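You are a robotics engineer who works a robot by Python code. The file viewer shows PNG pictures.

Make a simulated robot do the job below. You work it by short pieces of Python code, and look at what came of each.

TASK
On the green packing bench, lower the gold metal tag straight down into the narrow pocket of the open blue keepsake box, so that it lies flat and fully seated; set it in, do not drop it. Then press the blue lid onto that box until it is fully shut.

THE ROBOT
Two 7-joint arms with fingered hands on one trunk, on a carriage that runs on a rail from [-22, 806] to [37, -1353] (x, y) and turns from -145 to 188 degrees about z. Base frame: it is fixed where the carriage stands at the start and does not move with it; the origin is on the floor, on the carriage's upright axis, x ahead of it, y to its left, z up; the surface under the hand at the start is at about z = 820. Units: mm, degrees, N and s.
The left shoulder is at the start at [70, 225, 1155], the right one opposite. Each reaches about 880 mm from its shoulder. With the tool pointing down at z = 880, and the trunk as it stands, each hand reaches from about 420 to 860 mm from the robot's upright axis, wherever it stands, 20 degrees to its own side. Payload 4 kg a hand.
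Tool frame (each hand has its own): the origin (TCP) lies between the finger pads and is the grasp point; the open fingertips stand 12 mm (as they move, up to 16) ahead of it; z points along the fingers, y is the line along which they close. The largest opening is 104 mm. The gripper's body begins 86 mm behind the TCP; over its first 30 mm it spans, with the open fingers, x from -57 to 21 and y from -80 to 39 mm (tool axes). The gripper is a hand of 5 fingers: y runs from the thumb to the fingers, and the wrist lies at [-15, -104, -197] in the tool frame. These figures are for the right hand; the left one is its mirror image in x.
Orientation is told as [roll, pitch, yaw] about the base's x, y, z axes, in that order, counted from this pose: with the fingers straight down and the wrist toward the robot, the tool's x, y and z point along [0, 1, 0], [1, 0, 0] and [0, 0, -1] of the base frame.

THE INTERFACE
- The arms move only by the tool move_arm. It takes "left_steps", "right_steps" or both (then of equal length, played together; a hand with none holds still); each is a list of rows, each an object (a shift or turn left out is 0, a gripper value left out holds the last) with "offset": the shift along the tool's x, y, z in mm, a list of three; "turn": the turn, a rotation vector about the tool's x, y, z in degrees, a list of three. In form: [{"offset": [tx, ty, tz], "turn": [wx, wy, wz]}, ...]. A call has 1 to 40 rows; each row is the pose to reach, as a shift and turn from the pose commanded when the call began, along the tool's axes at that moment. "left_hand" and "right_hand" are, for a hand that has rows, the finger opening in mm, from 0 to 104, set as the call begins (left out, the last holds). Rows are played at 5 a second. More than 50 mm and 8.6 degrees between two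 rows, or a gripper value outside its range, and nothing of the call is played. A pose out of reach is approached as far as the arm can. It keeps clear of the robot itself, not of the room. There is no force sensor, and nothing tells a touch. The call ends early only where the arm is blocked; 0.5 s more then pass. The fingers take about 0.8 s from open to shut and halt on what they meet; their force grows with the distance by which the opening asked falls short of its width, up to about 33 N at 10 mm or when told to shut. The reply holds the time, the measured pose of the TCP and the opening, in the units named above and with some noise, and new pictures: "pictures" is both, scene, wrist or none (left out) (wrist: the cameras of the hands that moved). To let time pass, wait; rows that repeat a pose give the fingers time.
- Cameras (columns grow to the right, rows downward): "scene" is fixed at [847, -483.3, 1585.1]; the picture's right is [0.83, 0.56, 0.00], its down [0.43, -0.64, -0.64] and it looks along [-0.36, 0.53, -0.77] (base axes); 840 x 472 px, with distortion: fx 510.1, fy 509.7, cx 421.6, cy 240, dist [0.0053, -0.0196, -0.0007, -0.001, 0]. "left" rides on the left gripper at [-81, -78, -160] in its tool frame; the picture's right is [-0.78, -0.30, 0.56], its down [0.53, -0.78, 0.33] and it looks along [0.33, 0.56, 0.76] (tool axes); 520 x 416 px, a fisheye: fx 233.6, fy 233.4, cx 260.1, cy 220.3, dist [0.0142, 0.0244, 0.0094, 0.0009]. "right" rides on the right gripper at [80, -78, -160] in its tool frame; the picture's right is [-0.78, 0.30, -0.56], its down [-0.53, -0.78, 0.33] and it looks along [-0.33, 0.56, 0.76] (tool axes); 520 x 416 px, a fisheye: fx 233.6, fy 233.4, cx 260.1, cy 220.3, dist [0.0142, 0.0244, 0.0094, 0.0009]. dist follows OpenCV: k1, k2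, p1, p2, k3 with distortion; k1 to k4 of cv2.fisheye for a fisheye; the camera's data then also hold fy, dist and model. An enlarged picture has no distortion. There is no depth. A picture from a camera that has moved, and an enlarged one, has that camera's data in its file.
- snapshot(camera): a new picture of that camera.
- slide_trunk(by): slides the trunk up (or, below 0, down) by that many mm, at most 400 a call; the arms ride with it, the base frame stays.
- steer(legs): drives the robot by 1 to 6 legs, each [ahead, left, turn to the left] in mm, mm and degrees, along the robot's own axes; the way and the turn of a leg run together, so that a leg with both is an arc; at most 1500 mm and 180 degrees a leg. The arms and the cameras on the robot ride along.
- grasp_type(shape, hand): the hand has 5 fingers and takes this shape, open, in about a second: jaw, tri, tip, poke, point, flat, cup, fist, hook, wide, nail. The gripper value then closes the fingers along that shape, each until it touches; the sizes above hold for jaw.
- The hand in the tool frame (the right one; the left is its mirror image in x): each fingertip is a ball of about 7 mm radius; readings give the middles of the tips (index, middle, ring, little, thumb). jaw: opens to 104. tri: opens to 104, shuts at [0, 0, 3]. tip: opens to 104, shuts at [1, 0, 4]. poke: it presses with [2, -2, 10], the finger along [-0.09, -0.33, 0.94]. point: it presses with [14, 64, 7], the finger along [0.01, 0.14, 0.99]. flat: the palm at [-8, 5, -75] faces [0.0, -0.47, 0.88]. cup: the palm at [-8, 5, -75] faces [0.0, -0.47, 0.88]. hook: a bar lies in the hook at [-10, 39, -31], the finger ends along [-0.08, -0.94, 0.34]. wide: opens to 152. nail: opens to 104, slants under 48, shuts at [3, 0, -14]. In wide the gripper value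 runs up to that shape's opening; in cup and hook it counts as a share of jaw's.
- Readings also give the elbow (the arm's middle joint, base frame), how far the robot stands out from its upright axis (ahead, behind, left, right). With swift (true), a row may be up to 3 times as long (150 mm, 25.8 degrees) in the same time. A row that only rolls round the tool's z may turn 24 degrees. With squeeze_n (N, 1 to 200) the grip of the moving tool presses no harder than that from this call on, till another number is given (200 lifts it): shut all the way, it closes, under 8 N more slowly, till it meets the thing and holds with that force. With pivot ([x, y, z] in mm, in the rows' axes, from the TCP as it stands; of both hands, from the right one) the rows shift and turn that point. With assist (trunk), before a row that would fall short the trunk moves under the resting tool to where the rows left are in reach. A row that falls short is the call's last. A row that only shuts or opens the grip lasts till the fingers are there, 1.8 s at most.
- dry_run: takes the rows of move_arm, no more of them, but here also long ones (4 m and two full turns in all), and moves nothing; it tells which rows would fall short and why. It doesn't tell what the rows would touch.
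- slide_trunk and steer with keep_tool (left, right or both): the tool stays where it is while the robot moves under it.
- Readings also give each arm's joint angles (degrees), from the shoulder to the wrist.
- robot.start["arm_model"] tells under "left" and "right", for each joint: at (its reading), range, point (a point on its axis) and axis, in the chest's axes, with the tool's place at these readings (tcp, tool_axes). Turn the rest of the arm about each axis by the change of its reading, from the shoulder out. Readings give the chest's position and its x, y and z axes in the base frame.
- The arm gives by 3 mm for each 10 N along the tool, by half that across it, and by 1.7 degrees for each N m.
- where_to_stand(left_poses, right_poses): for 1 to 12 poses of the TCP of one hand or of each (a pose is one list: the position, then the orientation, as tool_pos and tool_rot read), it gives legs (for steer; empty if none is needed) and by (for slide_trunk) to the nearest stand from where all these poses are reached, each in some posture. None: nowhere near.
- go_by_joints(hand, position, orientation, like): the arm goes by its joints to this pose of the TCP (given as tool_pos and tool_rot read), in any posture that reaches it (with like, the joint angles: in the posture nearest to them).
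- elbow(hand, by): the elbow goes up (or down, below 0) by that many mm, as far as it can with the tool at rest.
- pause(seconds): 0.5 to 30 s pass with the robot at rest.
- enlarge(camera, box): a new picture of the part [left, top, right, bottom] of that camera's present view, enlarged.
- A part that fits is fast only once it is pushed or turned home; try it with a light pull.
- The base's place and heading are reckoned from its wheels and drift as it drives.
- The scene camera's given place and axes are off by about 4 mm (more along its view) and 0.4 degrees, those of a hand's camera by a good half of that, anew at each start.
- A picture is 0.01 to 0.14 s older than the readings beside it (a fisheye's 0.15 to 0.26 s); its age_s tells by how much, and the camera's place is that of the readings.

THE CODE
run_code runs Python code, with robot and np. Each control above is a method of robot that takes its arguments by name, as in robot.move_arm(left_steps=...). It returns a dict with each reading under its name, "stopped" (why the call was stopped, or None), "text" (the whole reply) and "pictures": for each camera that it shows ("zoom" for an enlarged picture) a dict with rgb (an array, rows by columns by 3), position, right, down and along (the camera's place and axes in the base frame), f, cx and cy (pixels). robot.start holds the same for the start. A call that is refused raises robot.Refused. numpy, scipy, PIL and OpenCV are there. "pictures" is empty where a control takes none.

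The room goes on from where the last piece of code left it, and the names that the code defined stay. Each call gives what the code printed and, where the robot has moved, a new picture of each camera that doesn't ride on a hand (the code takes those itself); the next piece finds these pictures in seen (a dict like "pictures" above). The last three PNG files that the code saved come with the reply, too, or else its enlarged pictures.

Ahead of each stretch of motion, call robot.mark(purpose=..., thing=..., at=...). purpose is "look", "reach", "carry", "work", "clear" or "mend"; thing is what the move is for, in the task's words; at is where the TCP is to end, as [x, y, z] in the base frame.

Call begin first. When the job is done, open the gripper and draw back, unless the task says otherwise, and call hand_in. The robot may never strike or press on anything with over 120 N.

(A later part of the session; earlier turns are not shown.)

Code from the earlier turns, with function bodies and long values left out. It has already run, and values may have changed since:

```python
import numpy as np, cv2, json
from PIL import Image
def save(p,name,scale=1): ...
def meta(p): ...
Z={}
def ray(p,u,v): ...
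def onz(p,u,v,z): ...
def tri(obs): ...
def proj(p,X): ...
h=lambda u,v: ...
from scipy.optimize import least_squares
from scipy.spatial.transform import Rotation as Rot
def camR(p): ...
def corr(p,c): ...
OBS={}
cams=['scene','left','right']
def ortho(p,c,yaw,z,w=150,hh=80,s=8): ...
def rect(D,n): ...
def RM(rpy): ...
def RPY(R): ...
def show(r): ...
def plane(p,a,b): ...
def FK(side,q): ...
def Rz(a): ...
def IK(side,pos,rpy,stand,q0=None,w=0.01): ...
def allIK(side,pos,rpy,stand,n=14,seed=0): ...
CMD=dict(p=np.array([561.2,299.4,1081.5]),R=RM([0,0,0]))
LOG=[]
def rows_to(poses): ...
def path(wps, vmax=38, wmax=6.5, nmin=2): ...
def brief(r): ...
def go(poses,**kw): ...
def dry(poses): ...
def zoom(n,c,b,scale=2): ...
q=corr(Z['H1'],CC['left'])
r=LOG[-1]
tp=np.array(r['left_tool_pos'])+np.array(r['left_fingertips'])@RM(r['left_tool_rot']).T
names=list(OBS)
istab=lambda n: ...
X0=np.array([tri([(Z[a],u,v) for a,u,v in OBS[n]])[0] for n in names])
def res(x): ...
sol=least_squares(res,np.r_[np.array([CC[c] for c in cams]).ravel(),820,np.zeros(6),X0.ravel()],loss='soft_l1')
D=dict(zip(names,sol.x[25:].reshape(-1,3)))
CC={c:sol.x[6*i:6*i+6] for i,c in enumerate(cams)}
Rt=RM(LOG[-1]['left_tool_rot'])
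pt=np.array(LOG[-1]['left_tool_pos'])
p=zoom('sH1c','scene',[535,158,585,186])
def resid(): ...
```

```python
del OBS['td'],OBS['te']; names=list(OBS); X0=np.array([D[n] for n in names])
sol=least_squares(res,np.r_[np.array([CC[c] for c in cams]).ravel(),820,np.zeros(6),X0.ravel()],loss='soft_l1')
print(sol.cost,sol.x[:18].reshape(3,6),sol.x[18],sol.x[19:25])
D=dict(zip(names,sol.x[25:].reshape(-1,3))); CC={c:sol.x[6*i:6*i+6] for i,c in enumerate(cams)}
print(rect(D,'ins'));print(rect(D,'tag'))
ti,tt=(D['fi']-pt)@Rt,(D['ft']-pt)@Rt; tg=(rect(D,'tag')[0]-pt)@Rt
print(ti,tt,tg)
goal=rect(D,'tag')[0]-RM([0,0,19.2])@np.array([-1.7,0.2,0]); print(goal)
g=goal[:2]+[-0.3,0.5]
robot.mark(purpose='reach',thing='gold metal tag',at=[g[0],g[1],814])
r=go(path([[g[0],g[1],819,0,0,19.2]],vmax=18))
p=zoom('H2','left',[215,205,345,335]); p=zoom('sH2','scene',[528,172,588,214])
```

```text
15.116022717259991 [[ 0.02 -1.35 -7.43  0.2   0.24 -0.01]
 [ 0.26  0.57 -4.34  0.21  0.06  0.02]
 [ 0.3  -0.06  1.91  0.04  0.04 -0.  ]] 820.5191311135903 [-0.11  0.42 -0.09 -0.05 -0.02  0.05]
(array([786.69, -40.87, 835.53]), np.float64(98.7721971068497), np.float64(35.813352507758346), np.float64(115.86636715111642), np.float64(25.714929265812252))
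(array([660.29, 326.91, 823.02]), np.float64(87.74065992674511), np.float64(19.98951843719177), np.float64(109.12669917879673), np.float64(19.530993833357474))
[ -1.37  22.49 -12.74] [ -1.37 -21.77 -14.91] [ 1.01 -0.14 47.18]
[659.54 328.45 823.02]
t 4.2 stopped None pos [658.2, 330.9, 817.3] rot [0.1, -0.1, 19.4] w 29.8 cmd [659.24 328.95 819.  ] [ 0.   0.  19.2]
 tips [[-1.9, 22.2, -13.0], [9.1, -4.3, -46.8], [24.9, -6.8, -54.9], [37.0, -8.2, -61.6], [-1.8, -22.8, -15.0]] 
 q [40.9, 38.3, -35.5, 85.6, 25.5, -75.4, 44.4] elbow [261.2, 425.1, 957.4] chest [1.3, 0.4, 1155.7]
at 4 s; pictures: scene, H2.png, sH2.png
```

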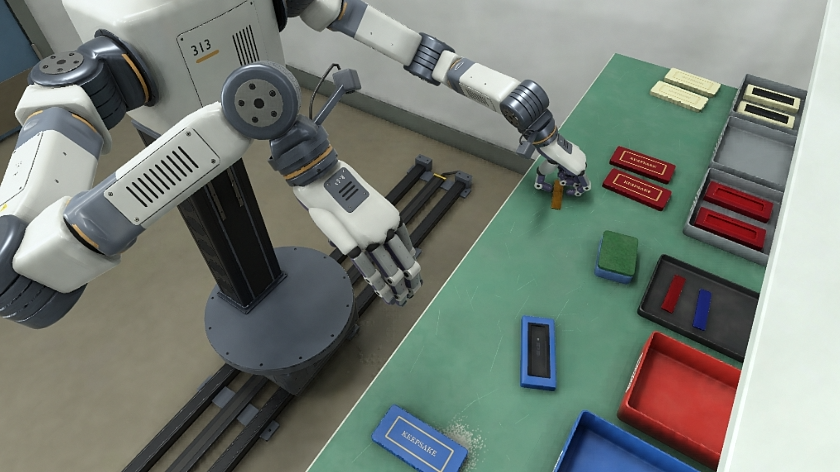

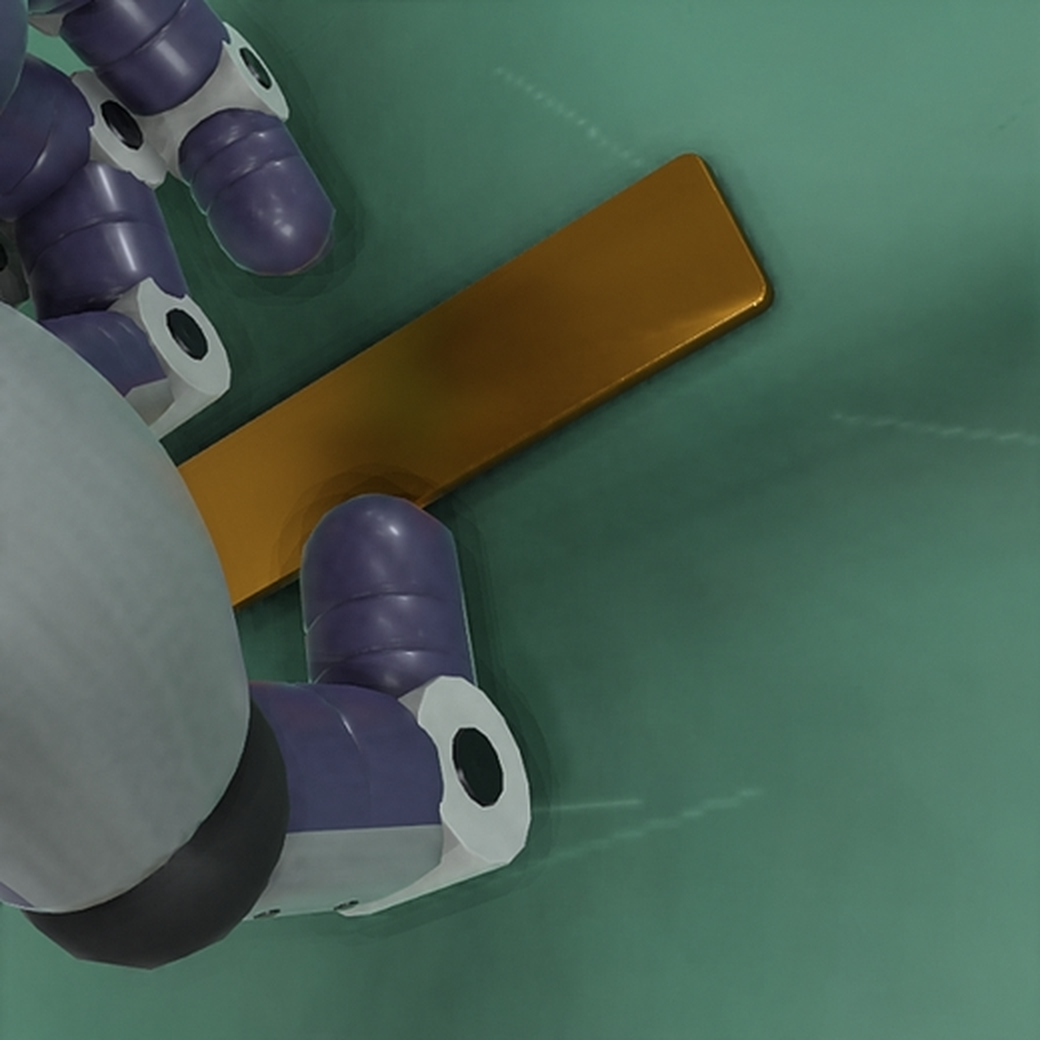

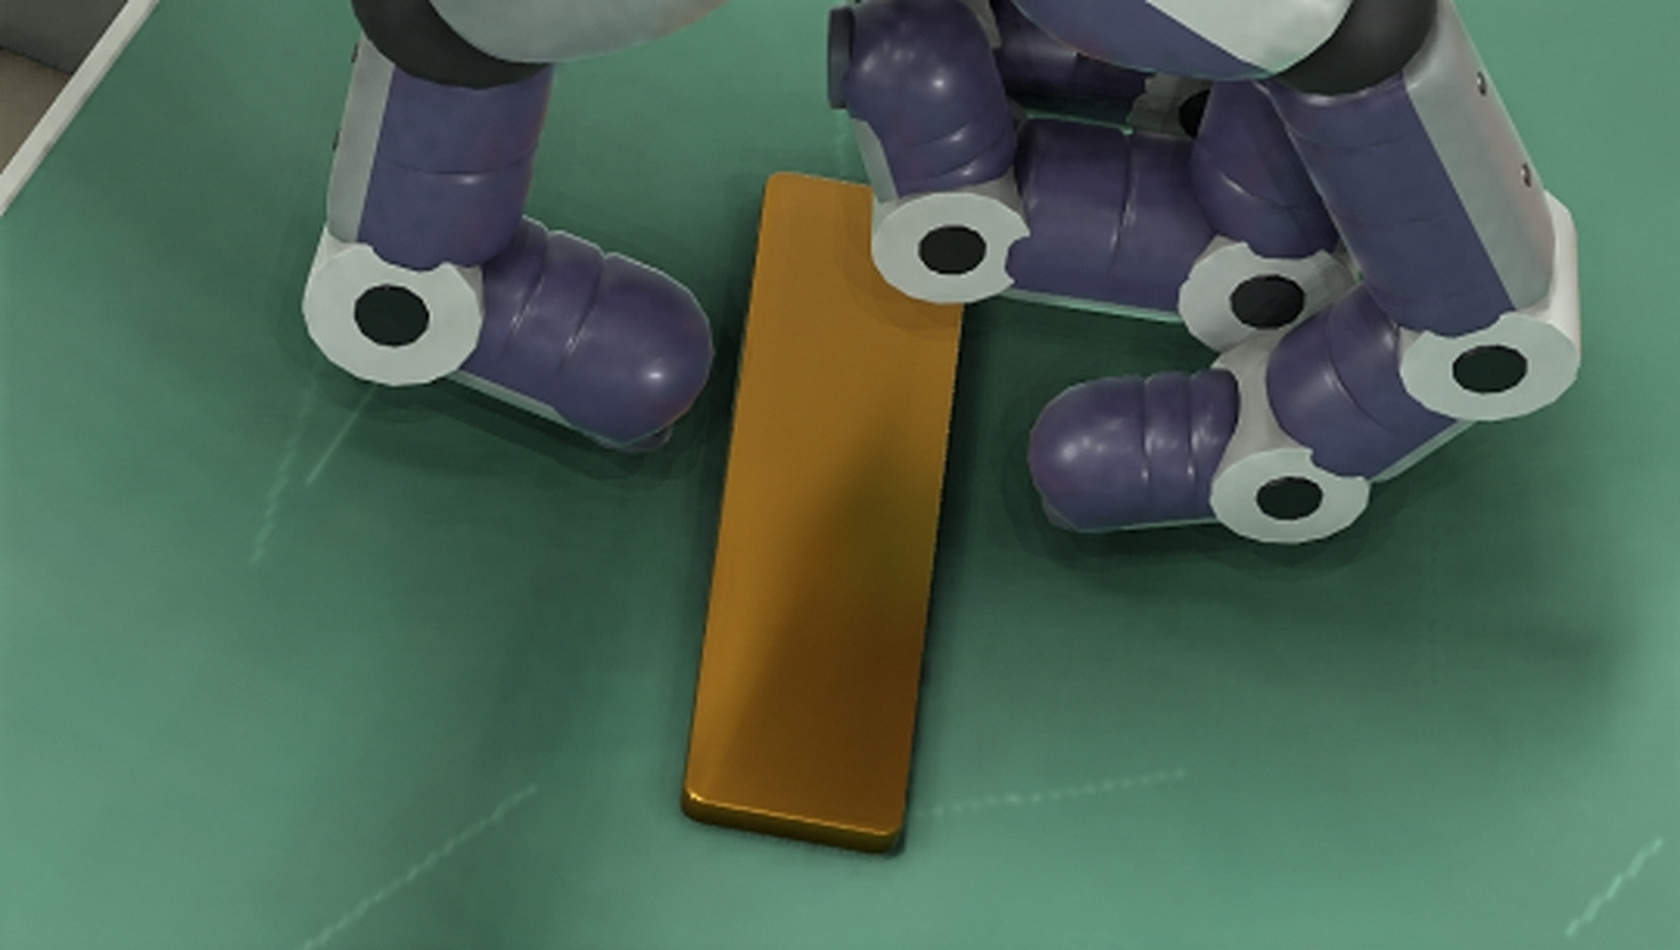

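```python
r=LOG[-1];Rt=RM(r['left_tool_rot']);pt=np.array(r['left_tool_pos'])
qh=corr(Z['H2'],CC['left']);qs=corr(Z['sH2'],CC['scene'])
print(proj(qh,np.array([D[n] for n in ['tag2','tag3','t1','t2','t3']]))*2+.5)
print(proj(qs,np.array([D[n] for n in ['tag0','tag2','tag3','t1','t2','t3']]))*2+.5)
fi=tri([(qh,*h(271,215)),(qs,*h(1105,455))]);ft=tri([(qh,*h(377,568)),(qs,*h(620,350))])
print(fi,ft,(fi[0]-pt)@Rt,(ft[0]-pt)@Rt)
print('tag in tool',(rect(D,'tag')[0]-pt)@Rt, 'rel pinch',(rect(D,'tag')[0]-(fi[0]+ft[0])/2)@Rt)
for k in ['Ltag','H1','H2']:
    print(Z[k]['position'])
for r,k in [(robot.start,'Ltag'),(LOG[0],'H1'),(LOG[1],'H2')]:
    R_=RM(r['left_tool_rot']);print((Z[k]['position']-np.array(r['left_tool_pos']))@R_, (R_.T@camR(Z[k])).round(4).tolist())
    a,b,_=FK('left',r['left_joint angles']);print('FK',a+r['chest position'],RPY(b))
```

```text
[[676.57 121.03]
 [754.77 272.24]
 [622.92 787.05]
 [477.32  45.57]
 [817.6  392.06]]
[[ 767.1   170.97]
 [ 902.27  838.78]
 [ 685.22  799.33]
 [ 307.97  485.04]
 [1187.32  772.03]
 [ 536.73  788.36]]
(array([681.53, 336.61, 832.21]), [0.11, 0.11]) (array([638.51, 321.22, 835.04]), [0.15, 0.15]) [ -2.34  23.93 -14.87] [ -2.56 -21.76 -17.78]
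tag in tool [-4.45  0.65 -5.73] rel pinch [-2.   -0.43 10.6 ]
[ 483.1  220.1 1239. ]
[ 613.7  225.3 1028.1]
[611.8 229.9 977.2]
[ -79.4  -78.3 -157.5] [[-0.7767, 0.5342, 0.3338], [-0.2956, -0.777, 0.5558], [0.5562, 0.333, 0.7614]]
FK [ 560.73  299.38 1081.57] [-0.02 -0.01  0.02]
[ -79.    -77.47 -158.17] [[-0.7773, 0.5351, 0.331], [-0.2966, -0.7756, 0.5572], [0.5548, 0.3349, 0.7616]]
FK [661.83 325.22 869.41] [-0.06 -0.07 19.26]
[ -79.57  -77.03 -160.17] [[-0.7763, 0.5364, 0.331], [-0.2974, -0.7747, 0.5581], [0.5558, 0.3348, 0.7609]]
FK [659.81 330.91 818.64] [ 0.15 -0.13 19.32]
at 4 s; pictures: none, as the robot has not moved
```

```python
r=robot.pause(seconds=0.5);brief(r);LOG.append(r)
p=zoom('H2','left',[215,205,345,335]); p=zoom('sH2','scene',[528,172,588,214])
qh=corr(Z['H2'],CC['left']);qs=corr(Z['sH2'],CC['scene'])
print(Z['H2']['position'])
print(proj(qh,np.array([D[n] for n in ['tag2','tag3','t1','t2','t3']]))*2+.5)
```

```text
t 4.7 stopped None pos [658.2, 330.4, 817.7] rot [0.1, -0.1, 19.4] w 29.8 cmd [659.24 328.95 819.  ] [ 0.   0.  19.2]
 tips [[-1.9, 22.2, -13.0], [9.1, -4.3, -46.8], [24.9, -6.8, -54.9], [37.0, -8.2, -61.6], [-1.8, -22.8, -15.0]] 
 q [40.9, 38.3, -35.5, 85.7, 25.5, -75.4, 44.5] elbow [261.2, 425.1, 957.4] chest [1.2, 0.3, 1155.7]
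[611.6 229.5 977.6]
[[674.21 122.98]
 [751.96 273.74]
 [620.33 786.84]
 [475.79  47.61]
 [814.47 393.18]]
at 5 s; pictures: scene, H2.png, sH2.png
```

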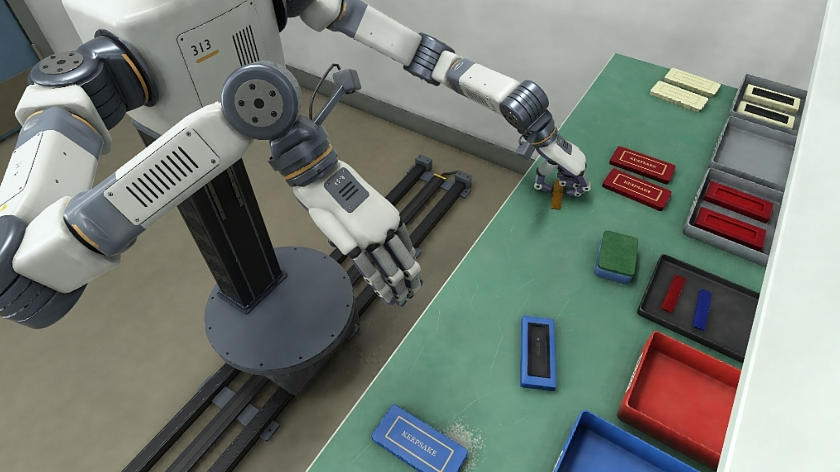

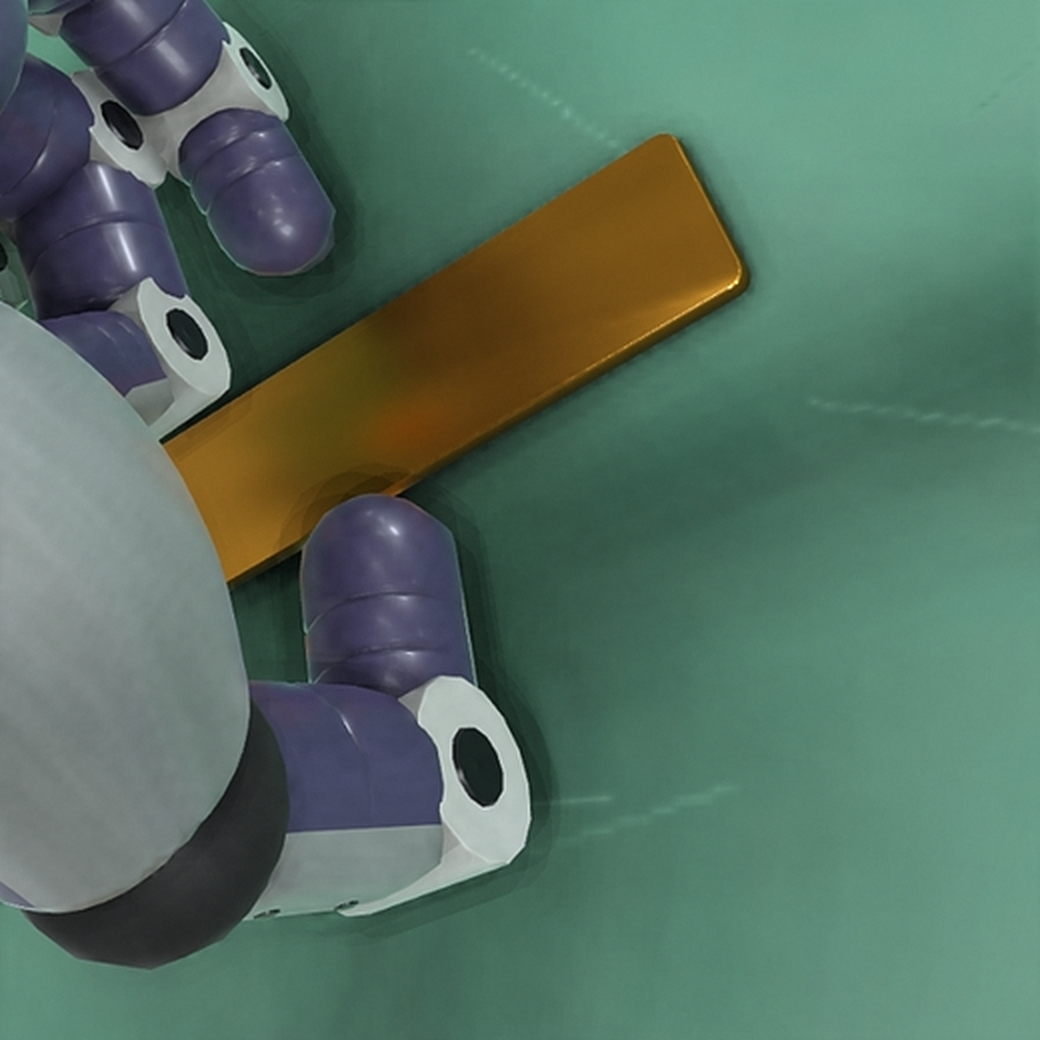

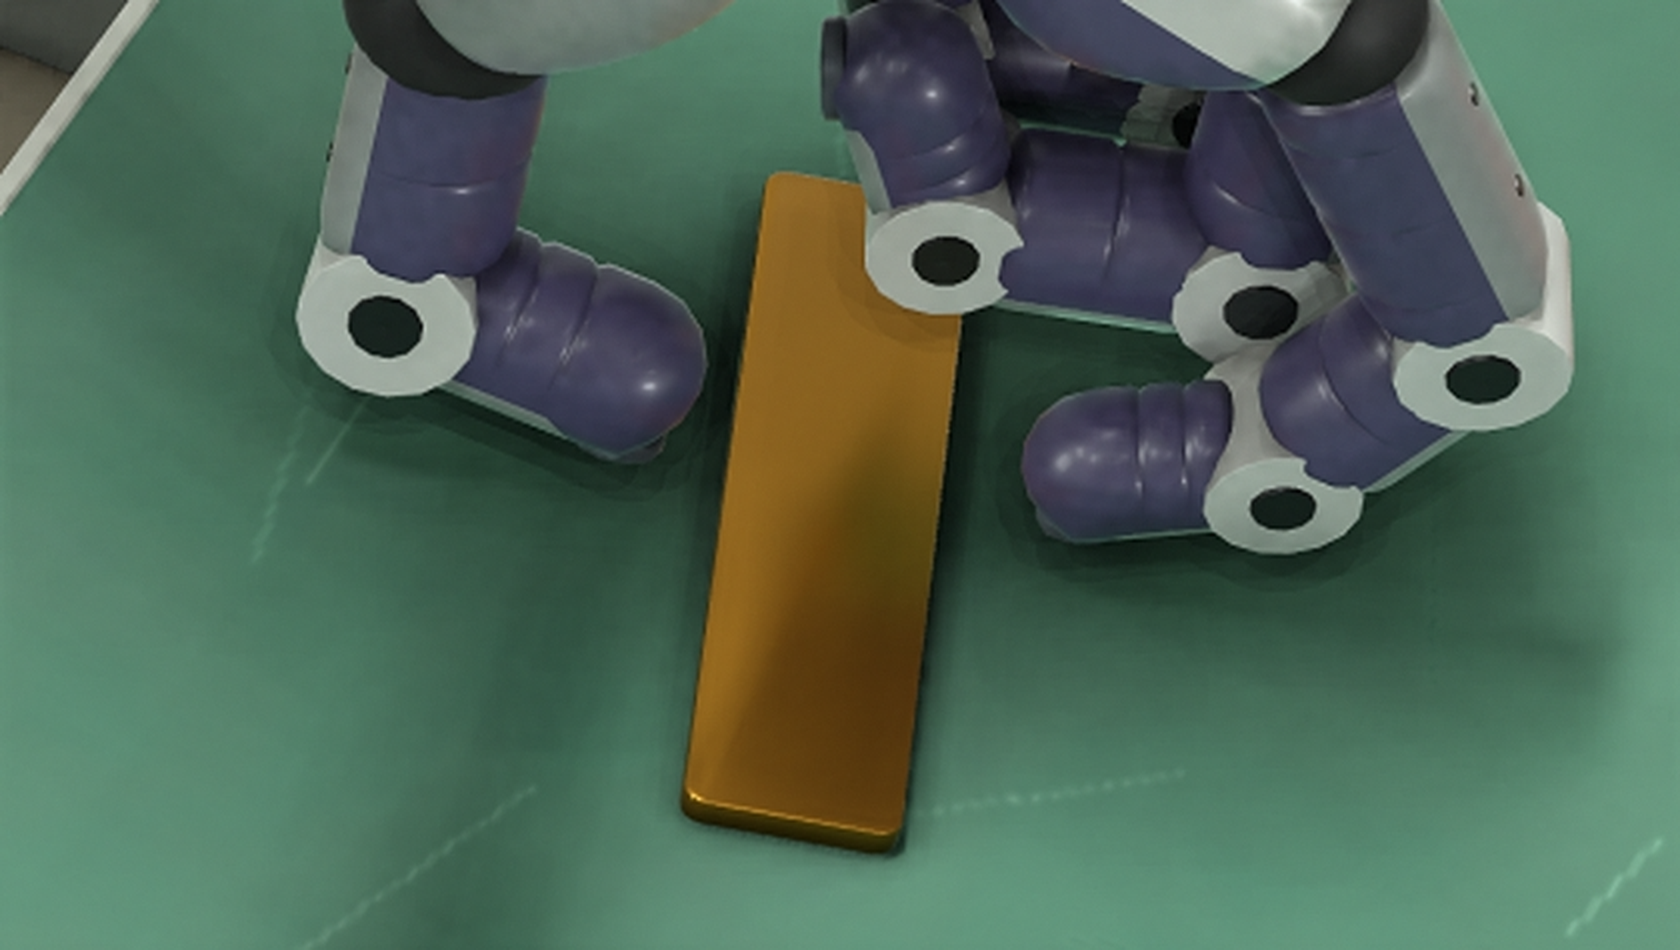

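```python
OBS['tag2'].append(('H2',*h(673,127.5)));OBS['tag3'].append(('H2',*h(746,276)))
OBS['t1'].append(('H2',*h(612,798)));OBS['t2'].append(('H2',*h(470,49)));OBS['t3'].append(('H2',*h(812,401)))
del OBS['fi'],OBS['ft']
OBS['fi']=[('sH2',*h(1099,465)),('H2',*h(271,215))]
OBS['ft']=[('sH2',*h(614,360)),('H2',*h(377,568))]
r=LOG[-1];Rt=RM(r['left_tool_rot']);pt=np.array(r['left_tool_pos']);tp=pt+np.array(r['left_fingertips'])@Rt.T
names=list(OBS); D['fi'],D['ft']=tp[0],tp[4]; X0=np.array([D[n] for n in names])
def res(x):
    C={c:x[6*i:6*i+6] for i,c in enumerate(cams)}; zt=x[18]; P=x[31:].reshape(-1,3); r=[]
    Q={k:corr(Z[k],C[Z[k]['cam']]) for k in Z}
    for k in ('H1','H1b'): Q[k]=corr(Q[k],x[19:25])
    Q['H2']=corr(Q['H2'],x[25:31])
    for n,X in zip(names,P):
        for a,u,v in OBS[n]: r+=list((proj(Q[a],X)[0]-[u,v])/(2.0 if istab(n) or n[0]=='f' else 1.0))
        if istab(n): r.append((X[2]-zt)/0.1)
    D=dict(zip(names,P))
    for i in range(1,4): r+=[(D['ins%d'%i][2]-D['ins0'][2])/.1,(D['tag%d'%i][2]-D['tag0'][2])/.1]
    for i in range(1,3): r+=[(D['lid%d'%i][2]-D['lid0'][2])/.1]
    r+=list((D['fi']-tp[0])/1.2)+list((D['ft']-tp[4])/1.2)
    r+=[(rect(D,'tag')[1]-88)/.4]
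    r+=list(x[19:25]/[3,3,3,.3,.3,.3])+list(x[25:31]/[.7,.7,.7,.1,.1,.1])
    r+=list(C['scene']/[3,3,5,.3,.3,.3])+list(C['left']/[1.6,1.6,2.5,.17,.17,.17])+list(C['right']/[1.6,1.6,2.5,.17,.17,.17])
    return np.array(r)
sol=least_squares(res,np.r_[np.array([CC[c] for c in cams]).ravel(),820,np.zeros(12),X0.ravel()],loss='soft_l1')
print(sol.cost,sol.x[:18].reshape(3,6),sol.x[18],sol.x[19:31])
D=dict(zip(names,sol.x[31:].reshape(-1,3))); CC={c:sol.x[6*i:6*i+6] for i,c in enumerate(cams)}
print(rect(D,'ins'));print(rect(D,'tag'))
print(D['fi'],D['ft'],(D['fi']-pt)@Rt,(D['ft']-pt)@Rt,'tag rel pinch',(rect(D,'tag')[0]-(D['fi']+D['ft'])/2)@Rt)
```

```text
16.329184130466558 [[ 1.04 -1.63 -5.2   0.19  0.16 -0.03]
 [ 0.72  1.42 -2.87  0.07  0.1  -0.01]
 [-1.09  0.18  2.55  0.02 -0.06 -0.06]] 819.0505466343723 [-0.8   0.87 -1.25  0.01  0.03  0.24  0.29  0.21  0.32 -0.01  0.01 -0.03]
(array([785.77, -39.53, 833.84]), np.float64(98.70059017898473), np.float64(35.78376997157462), np.float64(115.93425321479727), np.float64(25.787051384582316))
(array([659.01, 327.56, 821.56]), np.float64(87.67766552027136), np.float64(19.860452013370896), np.float64(109.1367598435467), np.float64(19.436620274247645))
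[680.32 335.94 830.72] [637.49 321.03 833.09] [ -2.1   22.73 -12.99] [ -1.93 -22.62 -15.44] tag rel pinch [-0.92 -0.22 10.35]
at 5 s; pictures: none, as the robot has not moved
```

```python
def rel(d,turn=(0,0,0)): return (CMD['p']+CMD['R']@np.array(d,float),CMD['R']@Rot.from_rotvec(np.radians(turn)).as_matrix())
robot.mark(purpose='reach',thing='gold metal tag',at=rel([-0.5,-0.2,6])[0].round(1).tolist())
r=go([rel([-0.5,-0.2,3.5]),rel([-0.5,-0.2,6])])
r=go([rel([0,0,0])],left_hand=0,squeeze_n=5)
r=robot.pause(seconds=0.5);brief(r);LOG.append(r)
p=zoom('H3','left',[215,205,345,335]); p=zoom('sH3','scene',[528,172,588,214])
```

```text
t 5.3 stopped None pos [660.2, 329.6, 813.1] rot [0.1, -0.2, 19.4] w 29.8 cmd [659.21 328.41 813.  ] [ 0.   0.  19.2]
 tips [[-1.4, 22.2, -13.8], [9.1, -4.3, -46.8], [24.9, -6.8, -54.9], [37.0, -8.2, -61.6], [-1.8, -22.8, -15.0]] 
 q [40.7, 37.9, -35.6, 85.1, 25.1, -74.8, 44.5] elbow [261.1, 425.2, 955.4] chest [1.2, 0.3, 1155.8]
t 6.8 stopped None pos [657.7, 328.6, 813.7] rot [0.1, -0.2, 19.4] w 13.8 cmd [659.21 328.41 813.  ] [ 0.   0.  19.2]
 tips [[-2.5, 14.4, -13.0], [9.5, -3.4, -52.5], [24.8, -7.4, -60.4], [35.8, -6.4, -66.4], [-2.8, -16.9, -14.8]] 
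 q [40.7, 37.9, -35.6, 85.2, 25.1, -74.8, 44.6] elbow [261.1, 425.2, 955.4] chest [0.9, 0.2, 1155.8]
t 7.3 stopped None pos [657.6, 328.6, 813.8] rot [0.1, -0.2, 19.4] w 13.8 cmd [659.21 328.41 813.  ] [ 0.   0.  19.2]
 tips [[-2.5, 14.4, -13.0], [9.2, -3.0, -56.2], [25.2, -6.8, -63.1], [37.3, -7.1, -69.2], [-3.0, -16.3, -14.5]] 
 q [40.7, 38.0, -35.6, 85.3, 25.1, -74.8, 44.6] elbow [261.1, 425.2, 955.4] chest [0.9, 0.2, 1155.8]
at 7 s; pictures: scene, H3.png, sH3.png
```

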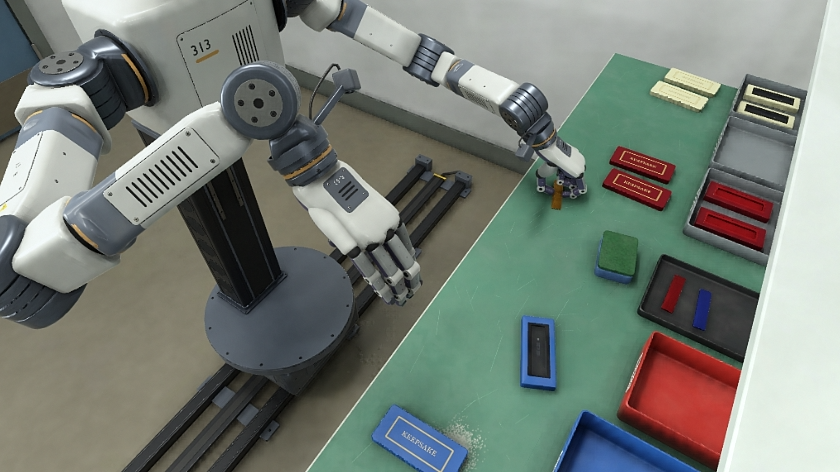

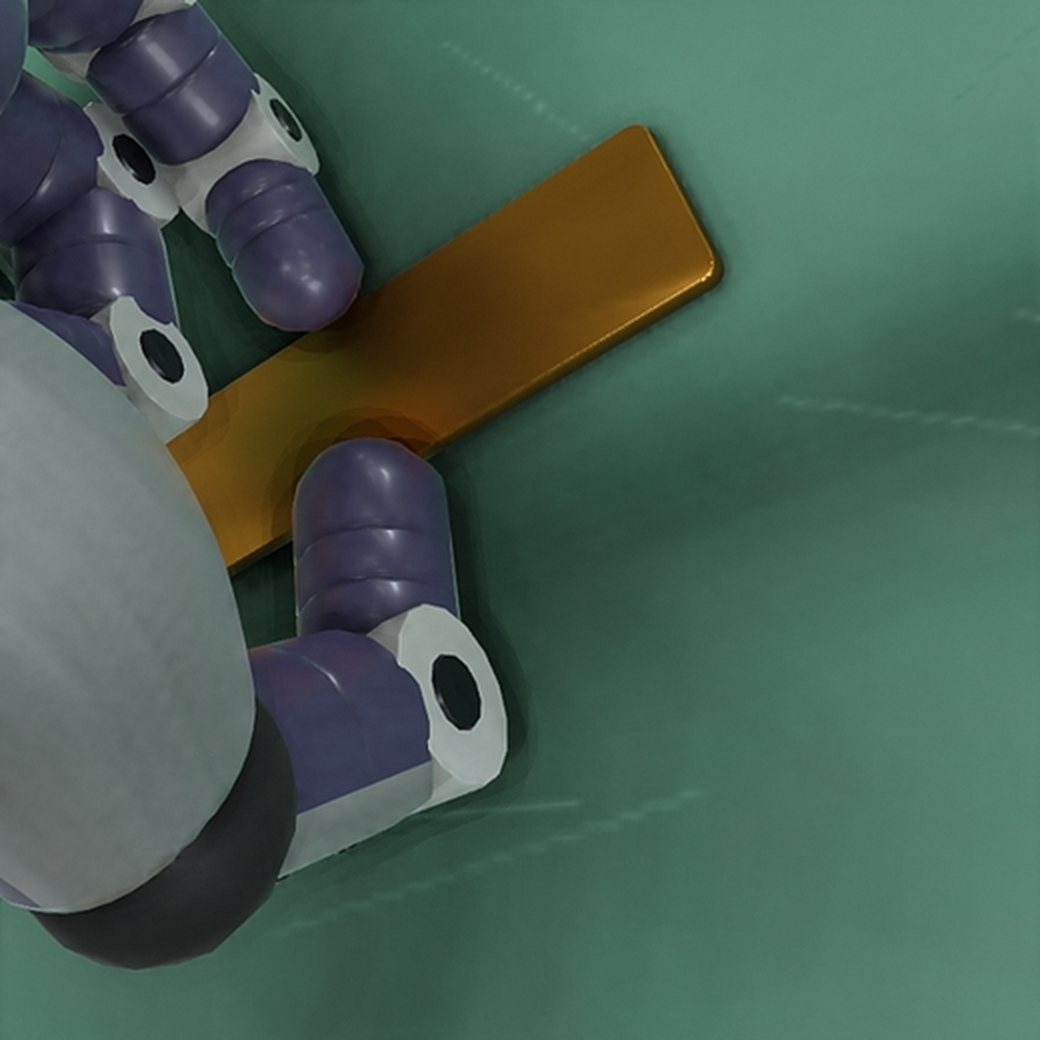

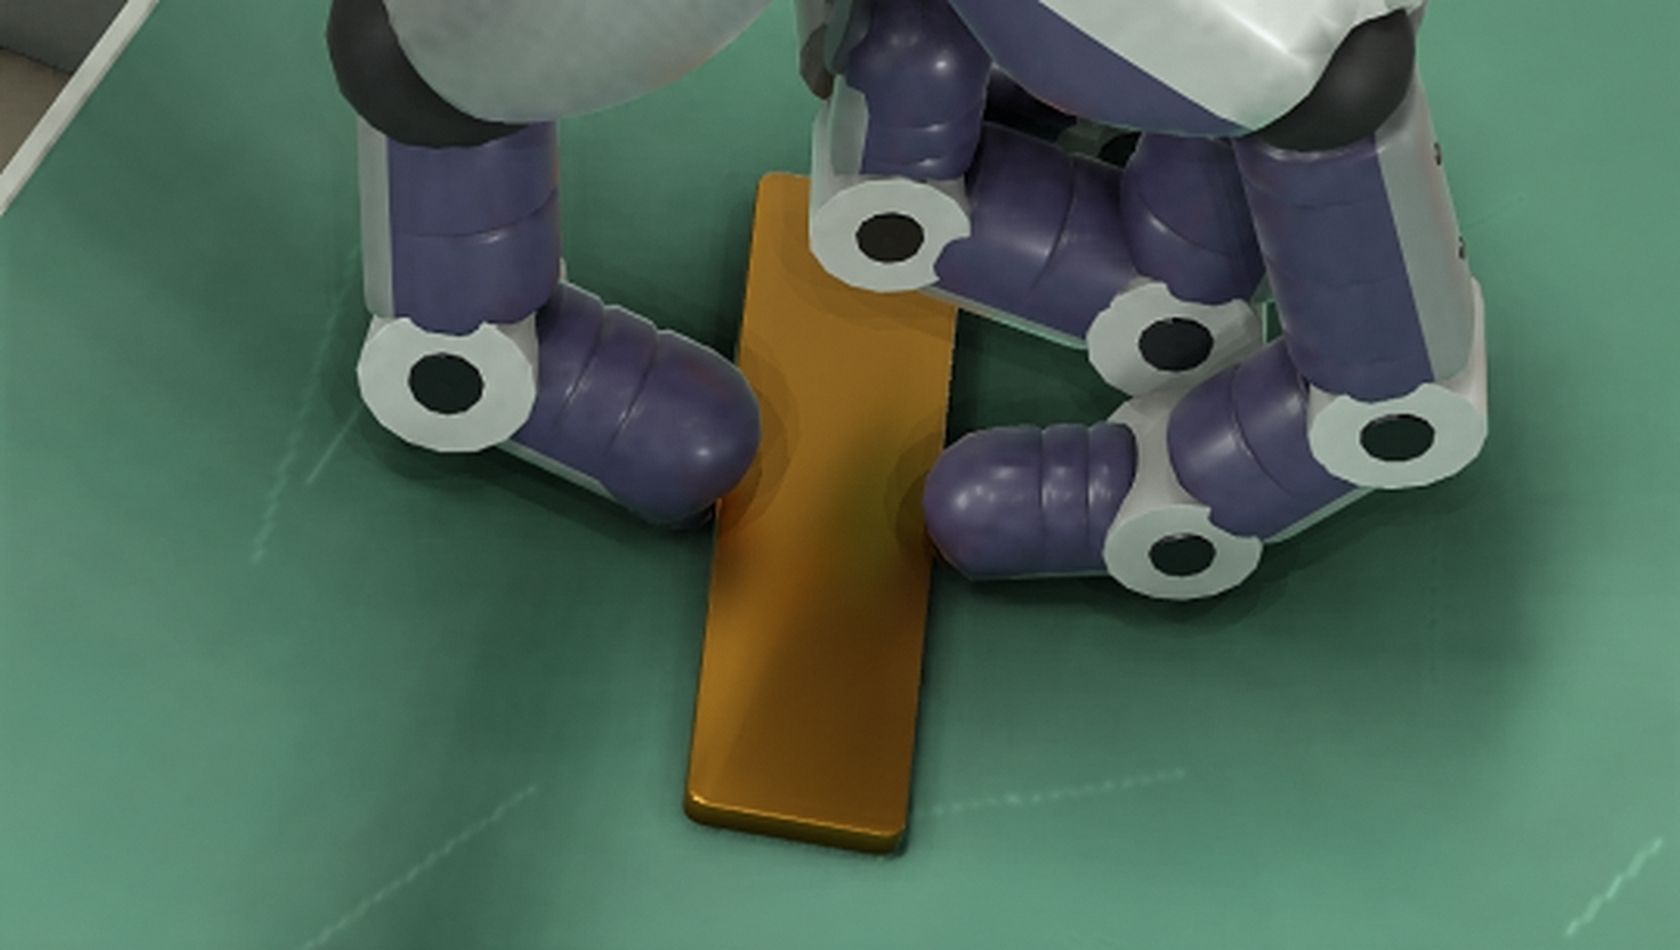

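```python
robot.mark(purpose='carry',thing='gold metal tag',at=rel([0,0,-20])[0].round(1).tolist())
r=go([rel([0,0,-4]),rel([0,0,-12]),rel([0,0,-20])])
r=robot.pause(seconds=0.5);brief(r);LOG.append(r)
p=zoom('H4','left',[215,205,345,335]); p=zoom('sH4','scene',[530,167,590,209])
```

```text
t 8.4 stopped None pos [659.8, 328.6, 832.0] rot [0.1, -0.1, 19.4] w 13.3 cmd [659.21 328.41 833.  ] [ 0.   0.  19.2]
 tips [[-2.5, 14.4, -13.0], [9.1, -2.3, -57.2], [25.3, -5.8, -63.9], [36.8, -6.5, -69.8], [-3.0, -16.3, -14.5]] 
 q [41.9, 38.4, -35.0, 86.8, 26.0, -77.4, 44.2] elbow [264.8, 428.1, 961.1] chest [1.3, 0.3, 1155.7]
t 8.9 stopped None pos [659.9, 328.7, 832.1] rot [0.1, -0.1, 19.4] w 13.3 cmd [659.21 328.41 833.  ] [ 0.   0.  19.2]
 tips [[-2.5, 14.4, -13.0], [9.1, -2.3, -57.2], [25.3, -5.8, -63.9], [36.8, -6.5, -69.8], [-3.0, -16.3, -14.5]] 
 q [41.9, 38.4, -35.0, 86.8, 26.0, -77.4, 44.2] elbow [264.8, 428.1, 961.1] chest [1.2, 0.3, 1155.7]
at 9 s; pictures: scene, H4.png, sH4.png
```

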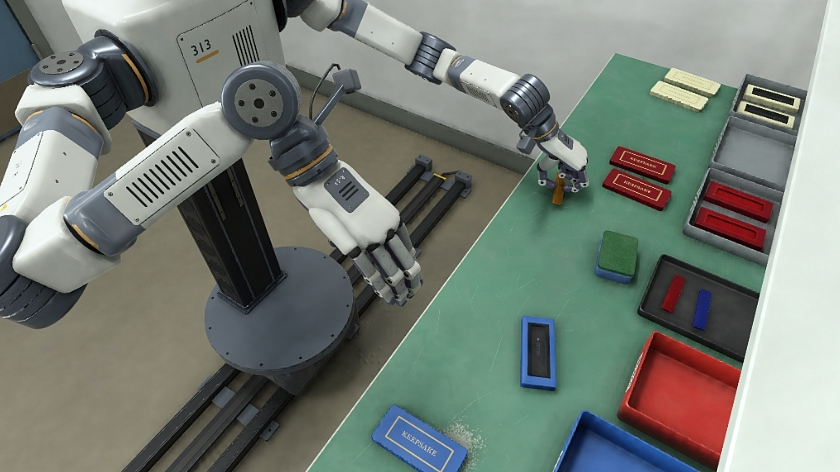

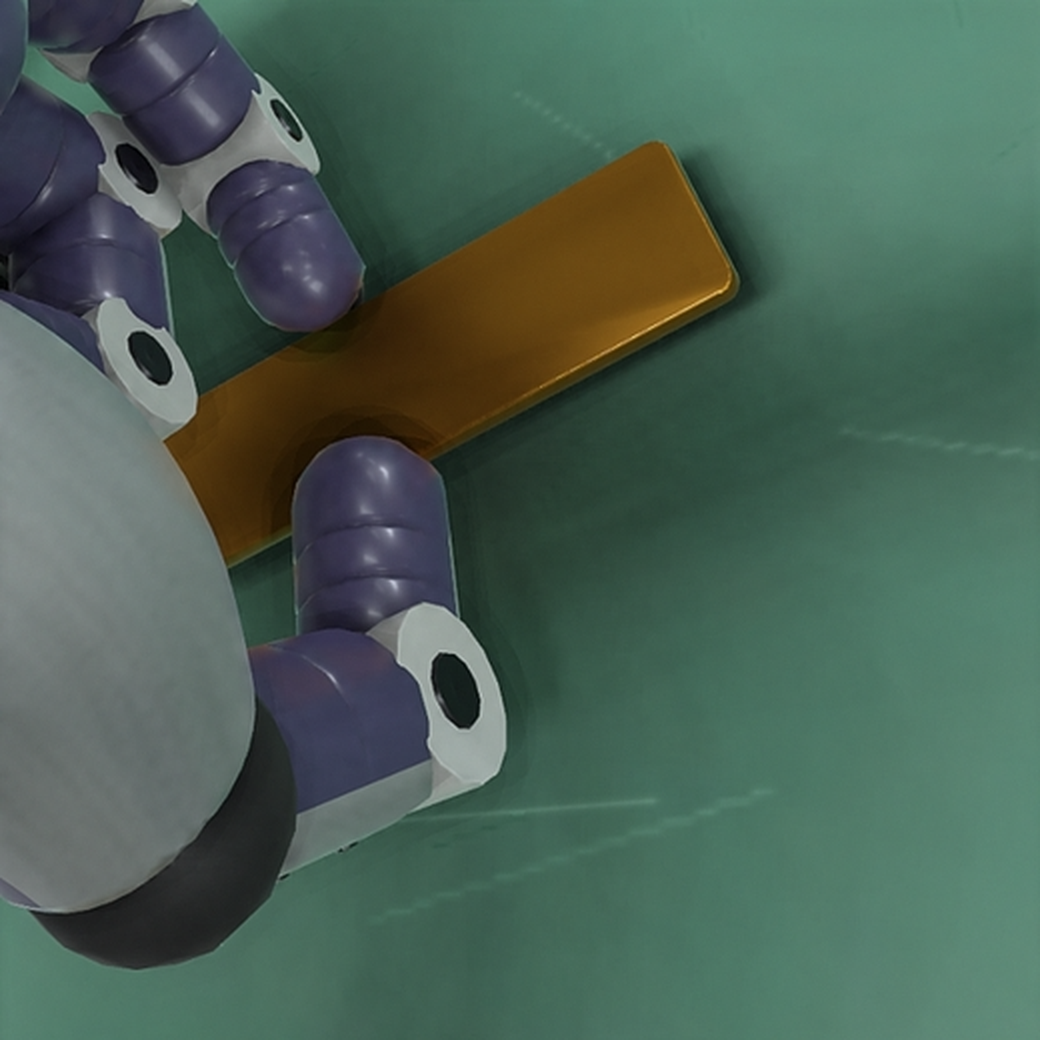

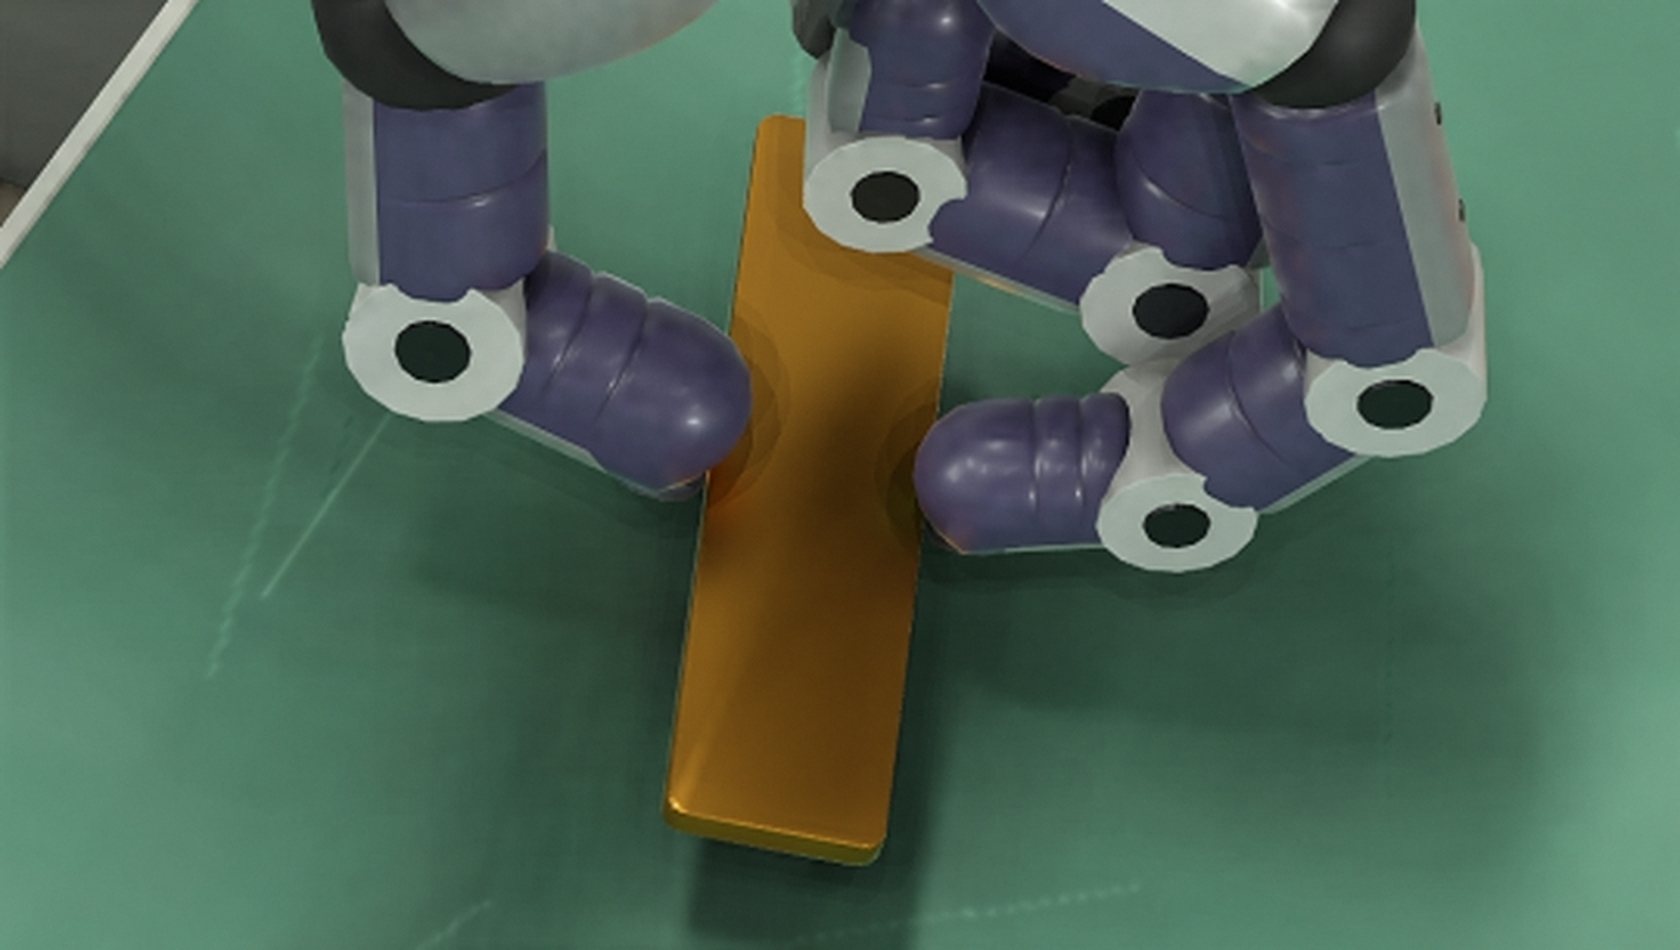

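```python
from scipy.spatial import ConvexHull
from scipy.ndimage import map_coordinates, gaussian_filter
def rrect(L,W,r,n=5):
    P=[]
    for k,(sx,sy) in enumerate([(1,1),(-1,1),(-1,-1),(1,-1)]):
        for a in np.linspace(0,90,n)+90*k: P.append([sx*(L/2-r)+r*np.cos(np.radians(a)),sy*(W/2-r)+r*np.sin(np.radians(a))])
    return np.array(P)
def slab(L,W,t,r):
    o=rrect(L,W,r); return np.vstack([np.c_[o,np.zeros(len(o))],np.c_[o,np.full(len(o),t)]])   # tool-like axes: z down, top face at z=0
def hulldist(uv,pts):
    E=ConvexHull(uv).equations; return (pts@E[:,:2].T+E[:,2]).max(1)
def goldpts(p):
    im=p['rgb'].astype(float); R,G,B=im[...,0],im[...,1],im[...,2]
    g=gaussian_filter((R-B)/(R+G+B+30),0.6)
    m=(g>0.17).astype(np.uint8); n,lab,st_,_=cv2.connectedComponentsWithStats(m); m=(lab==1+np.argmax(st_[1:,4])).astype(np.uint8)
    c=max(cv2.findContours(m,cv2.RETR_EXTERNAL,cv2.CHAIN_APPROX_NONE)[0],key=len)[:,0].astype(float)
    tg=np.roll(c,-4,0)-np.roll(c,4,0); nr=np.c_[-tg[:,1],tg[:,0]]; nr/=np.linalg.norm(nr,axis=1,keepdims=True)+1e-9
    if np.mean(np.sum(nr*(c-c.mean(0)),1))<0: nr=-nr
    out=[];s=np.arange(-4,4.01,.25); rb=gaussian_filter(R-B,0.5)
    for a,b in zip(c[::2],nr[::2]):
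        q=a+s[:,None]*b; v=map_coordinates(rb,[q[:,1],q[:,0]],order=1,mode='nearest'); th=(v[:4].mean()+v[-4:].mean())/2
        i=np.where((v[:-1]>=th)&(v[1:]<th))[0]
        if len(i): i=i[-1]; out.append(a+b*(s[i]+.25*(v[i]-th)/(v[i]-v[i+1])))
    return np.array(out)
TAG=[88,20,2.8,1.6]
def tagpose(x): return x[:3],RM(x[3:6])
def fittag(views,x0,fix=None,draw=True):
    PT=[goldpts(q) for q in views]; M=slab(*TAG); x=np.array(x0,float)
    def d(x): 
        p,R=tagpose(x); return [hulldist(proj(q,p+M@R.T),pt_) for q,pt_ in zip(views,PT)]
    keep=[np.ones(len(a),bool) for a in PT]
    for fs,th in [(4,12),(2,5),(1,2.5),(.7,2),(.7,2)]:
        f=lambda x:np.r_[np.concatenate([a[k] for a,k in zip(d(x),keep)]),(x-x0)/np.array([5,5,5,3,3,3] if fix is None else fix)*1.0]
        x=least_squares(f,x,loss='cauchy',f_scale=fs).x; keep=[abs(a)<th for a in d(x)]
    print('rms',[(round(float(np.sqrt(np.mean(a[k]**2))),2),int(k.sum())) for a,k in zip(d(x),keep)])
    if draw:
        ims=[]
        for q,pt_,k in zip(views,PT,keep):
            im=cv2.resize(q['rgb'].astype(np.uint8),None,fx=2,fy=2,interpolation=cv2.INTER_CUBIC); p,R=tagpose(x); uv=proj(q,p+M@R.T)*2+.5
            cv2.polylines(im,[(uv[:20]*16).astype(np.int32)],True,(255,0,0),1,cv2.LINE_AA,4); cv2.polylines(im,[(uv[20:]*16).astype(np.int32)],True,(0,255,255),1,cv2.LINE_AA,4)
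            ims.append(im[:950])
        Image.fromarray(np.hstack(ims)).save('fit.png')
    return x
C_=lambda k:corr(Z[k],CC[Z[k]['cam']])
x2=fittag([C_('H2'),C_('sH2')],[659,327.5,821.6,0,0,19.2],draw=False);print(x2)
x3=fittag([C_('H3'),C_('sH3')],x2,draw=False);print(x3)
x4=fittag([C_('H4'),C_('sH4')],x3+[0,0,19,5,2,0]);print(x4)
def inhand(x,r=None,cmd=None):
    p,R=(CMD['p'],CMD['R']); a,b=tagpose(x); return (a-p)@R,np.degrees(Rot.from_matrix(R.T@b).as_rotvec())
print(inhand(x4))
```

```text
rms [(0.49, 225), (1.02, 323)]
[659.6  325.92 823.16  -0.47   4.54  18.74]
rms [(0.56, 166), (0.71, 270)]
[659.06 327.87 820.59  -0.34   7.56  19.62]
rms [(0.36, 249), (1.1, 259)]
[658.66 327.29 840.39   6.09   5.39  20.1 ]
(array([-0.88, -0.89, -7.39]), array([ 5.43,  6.05, -0.61]))
at 9 s; pictures: none, as the robot has not moved
```

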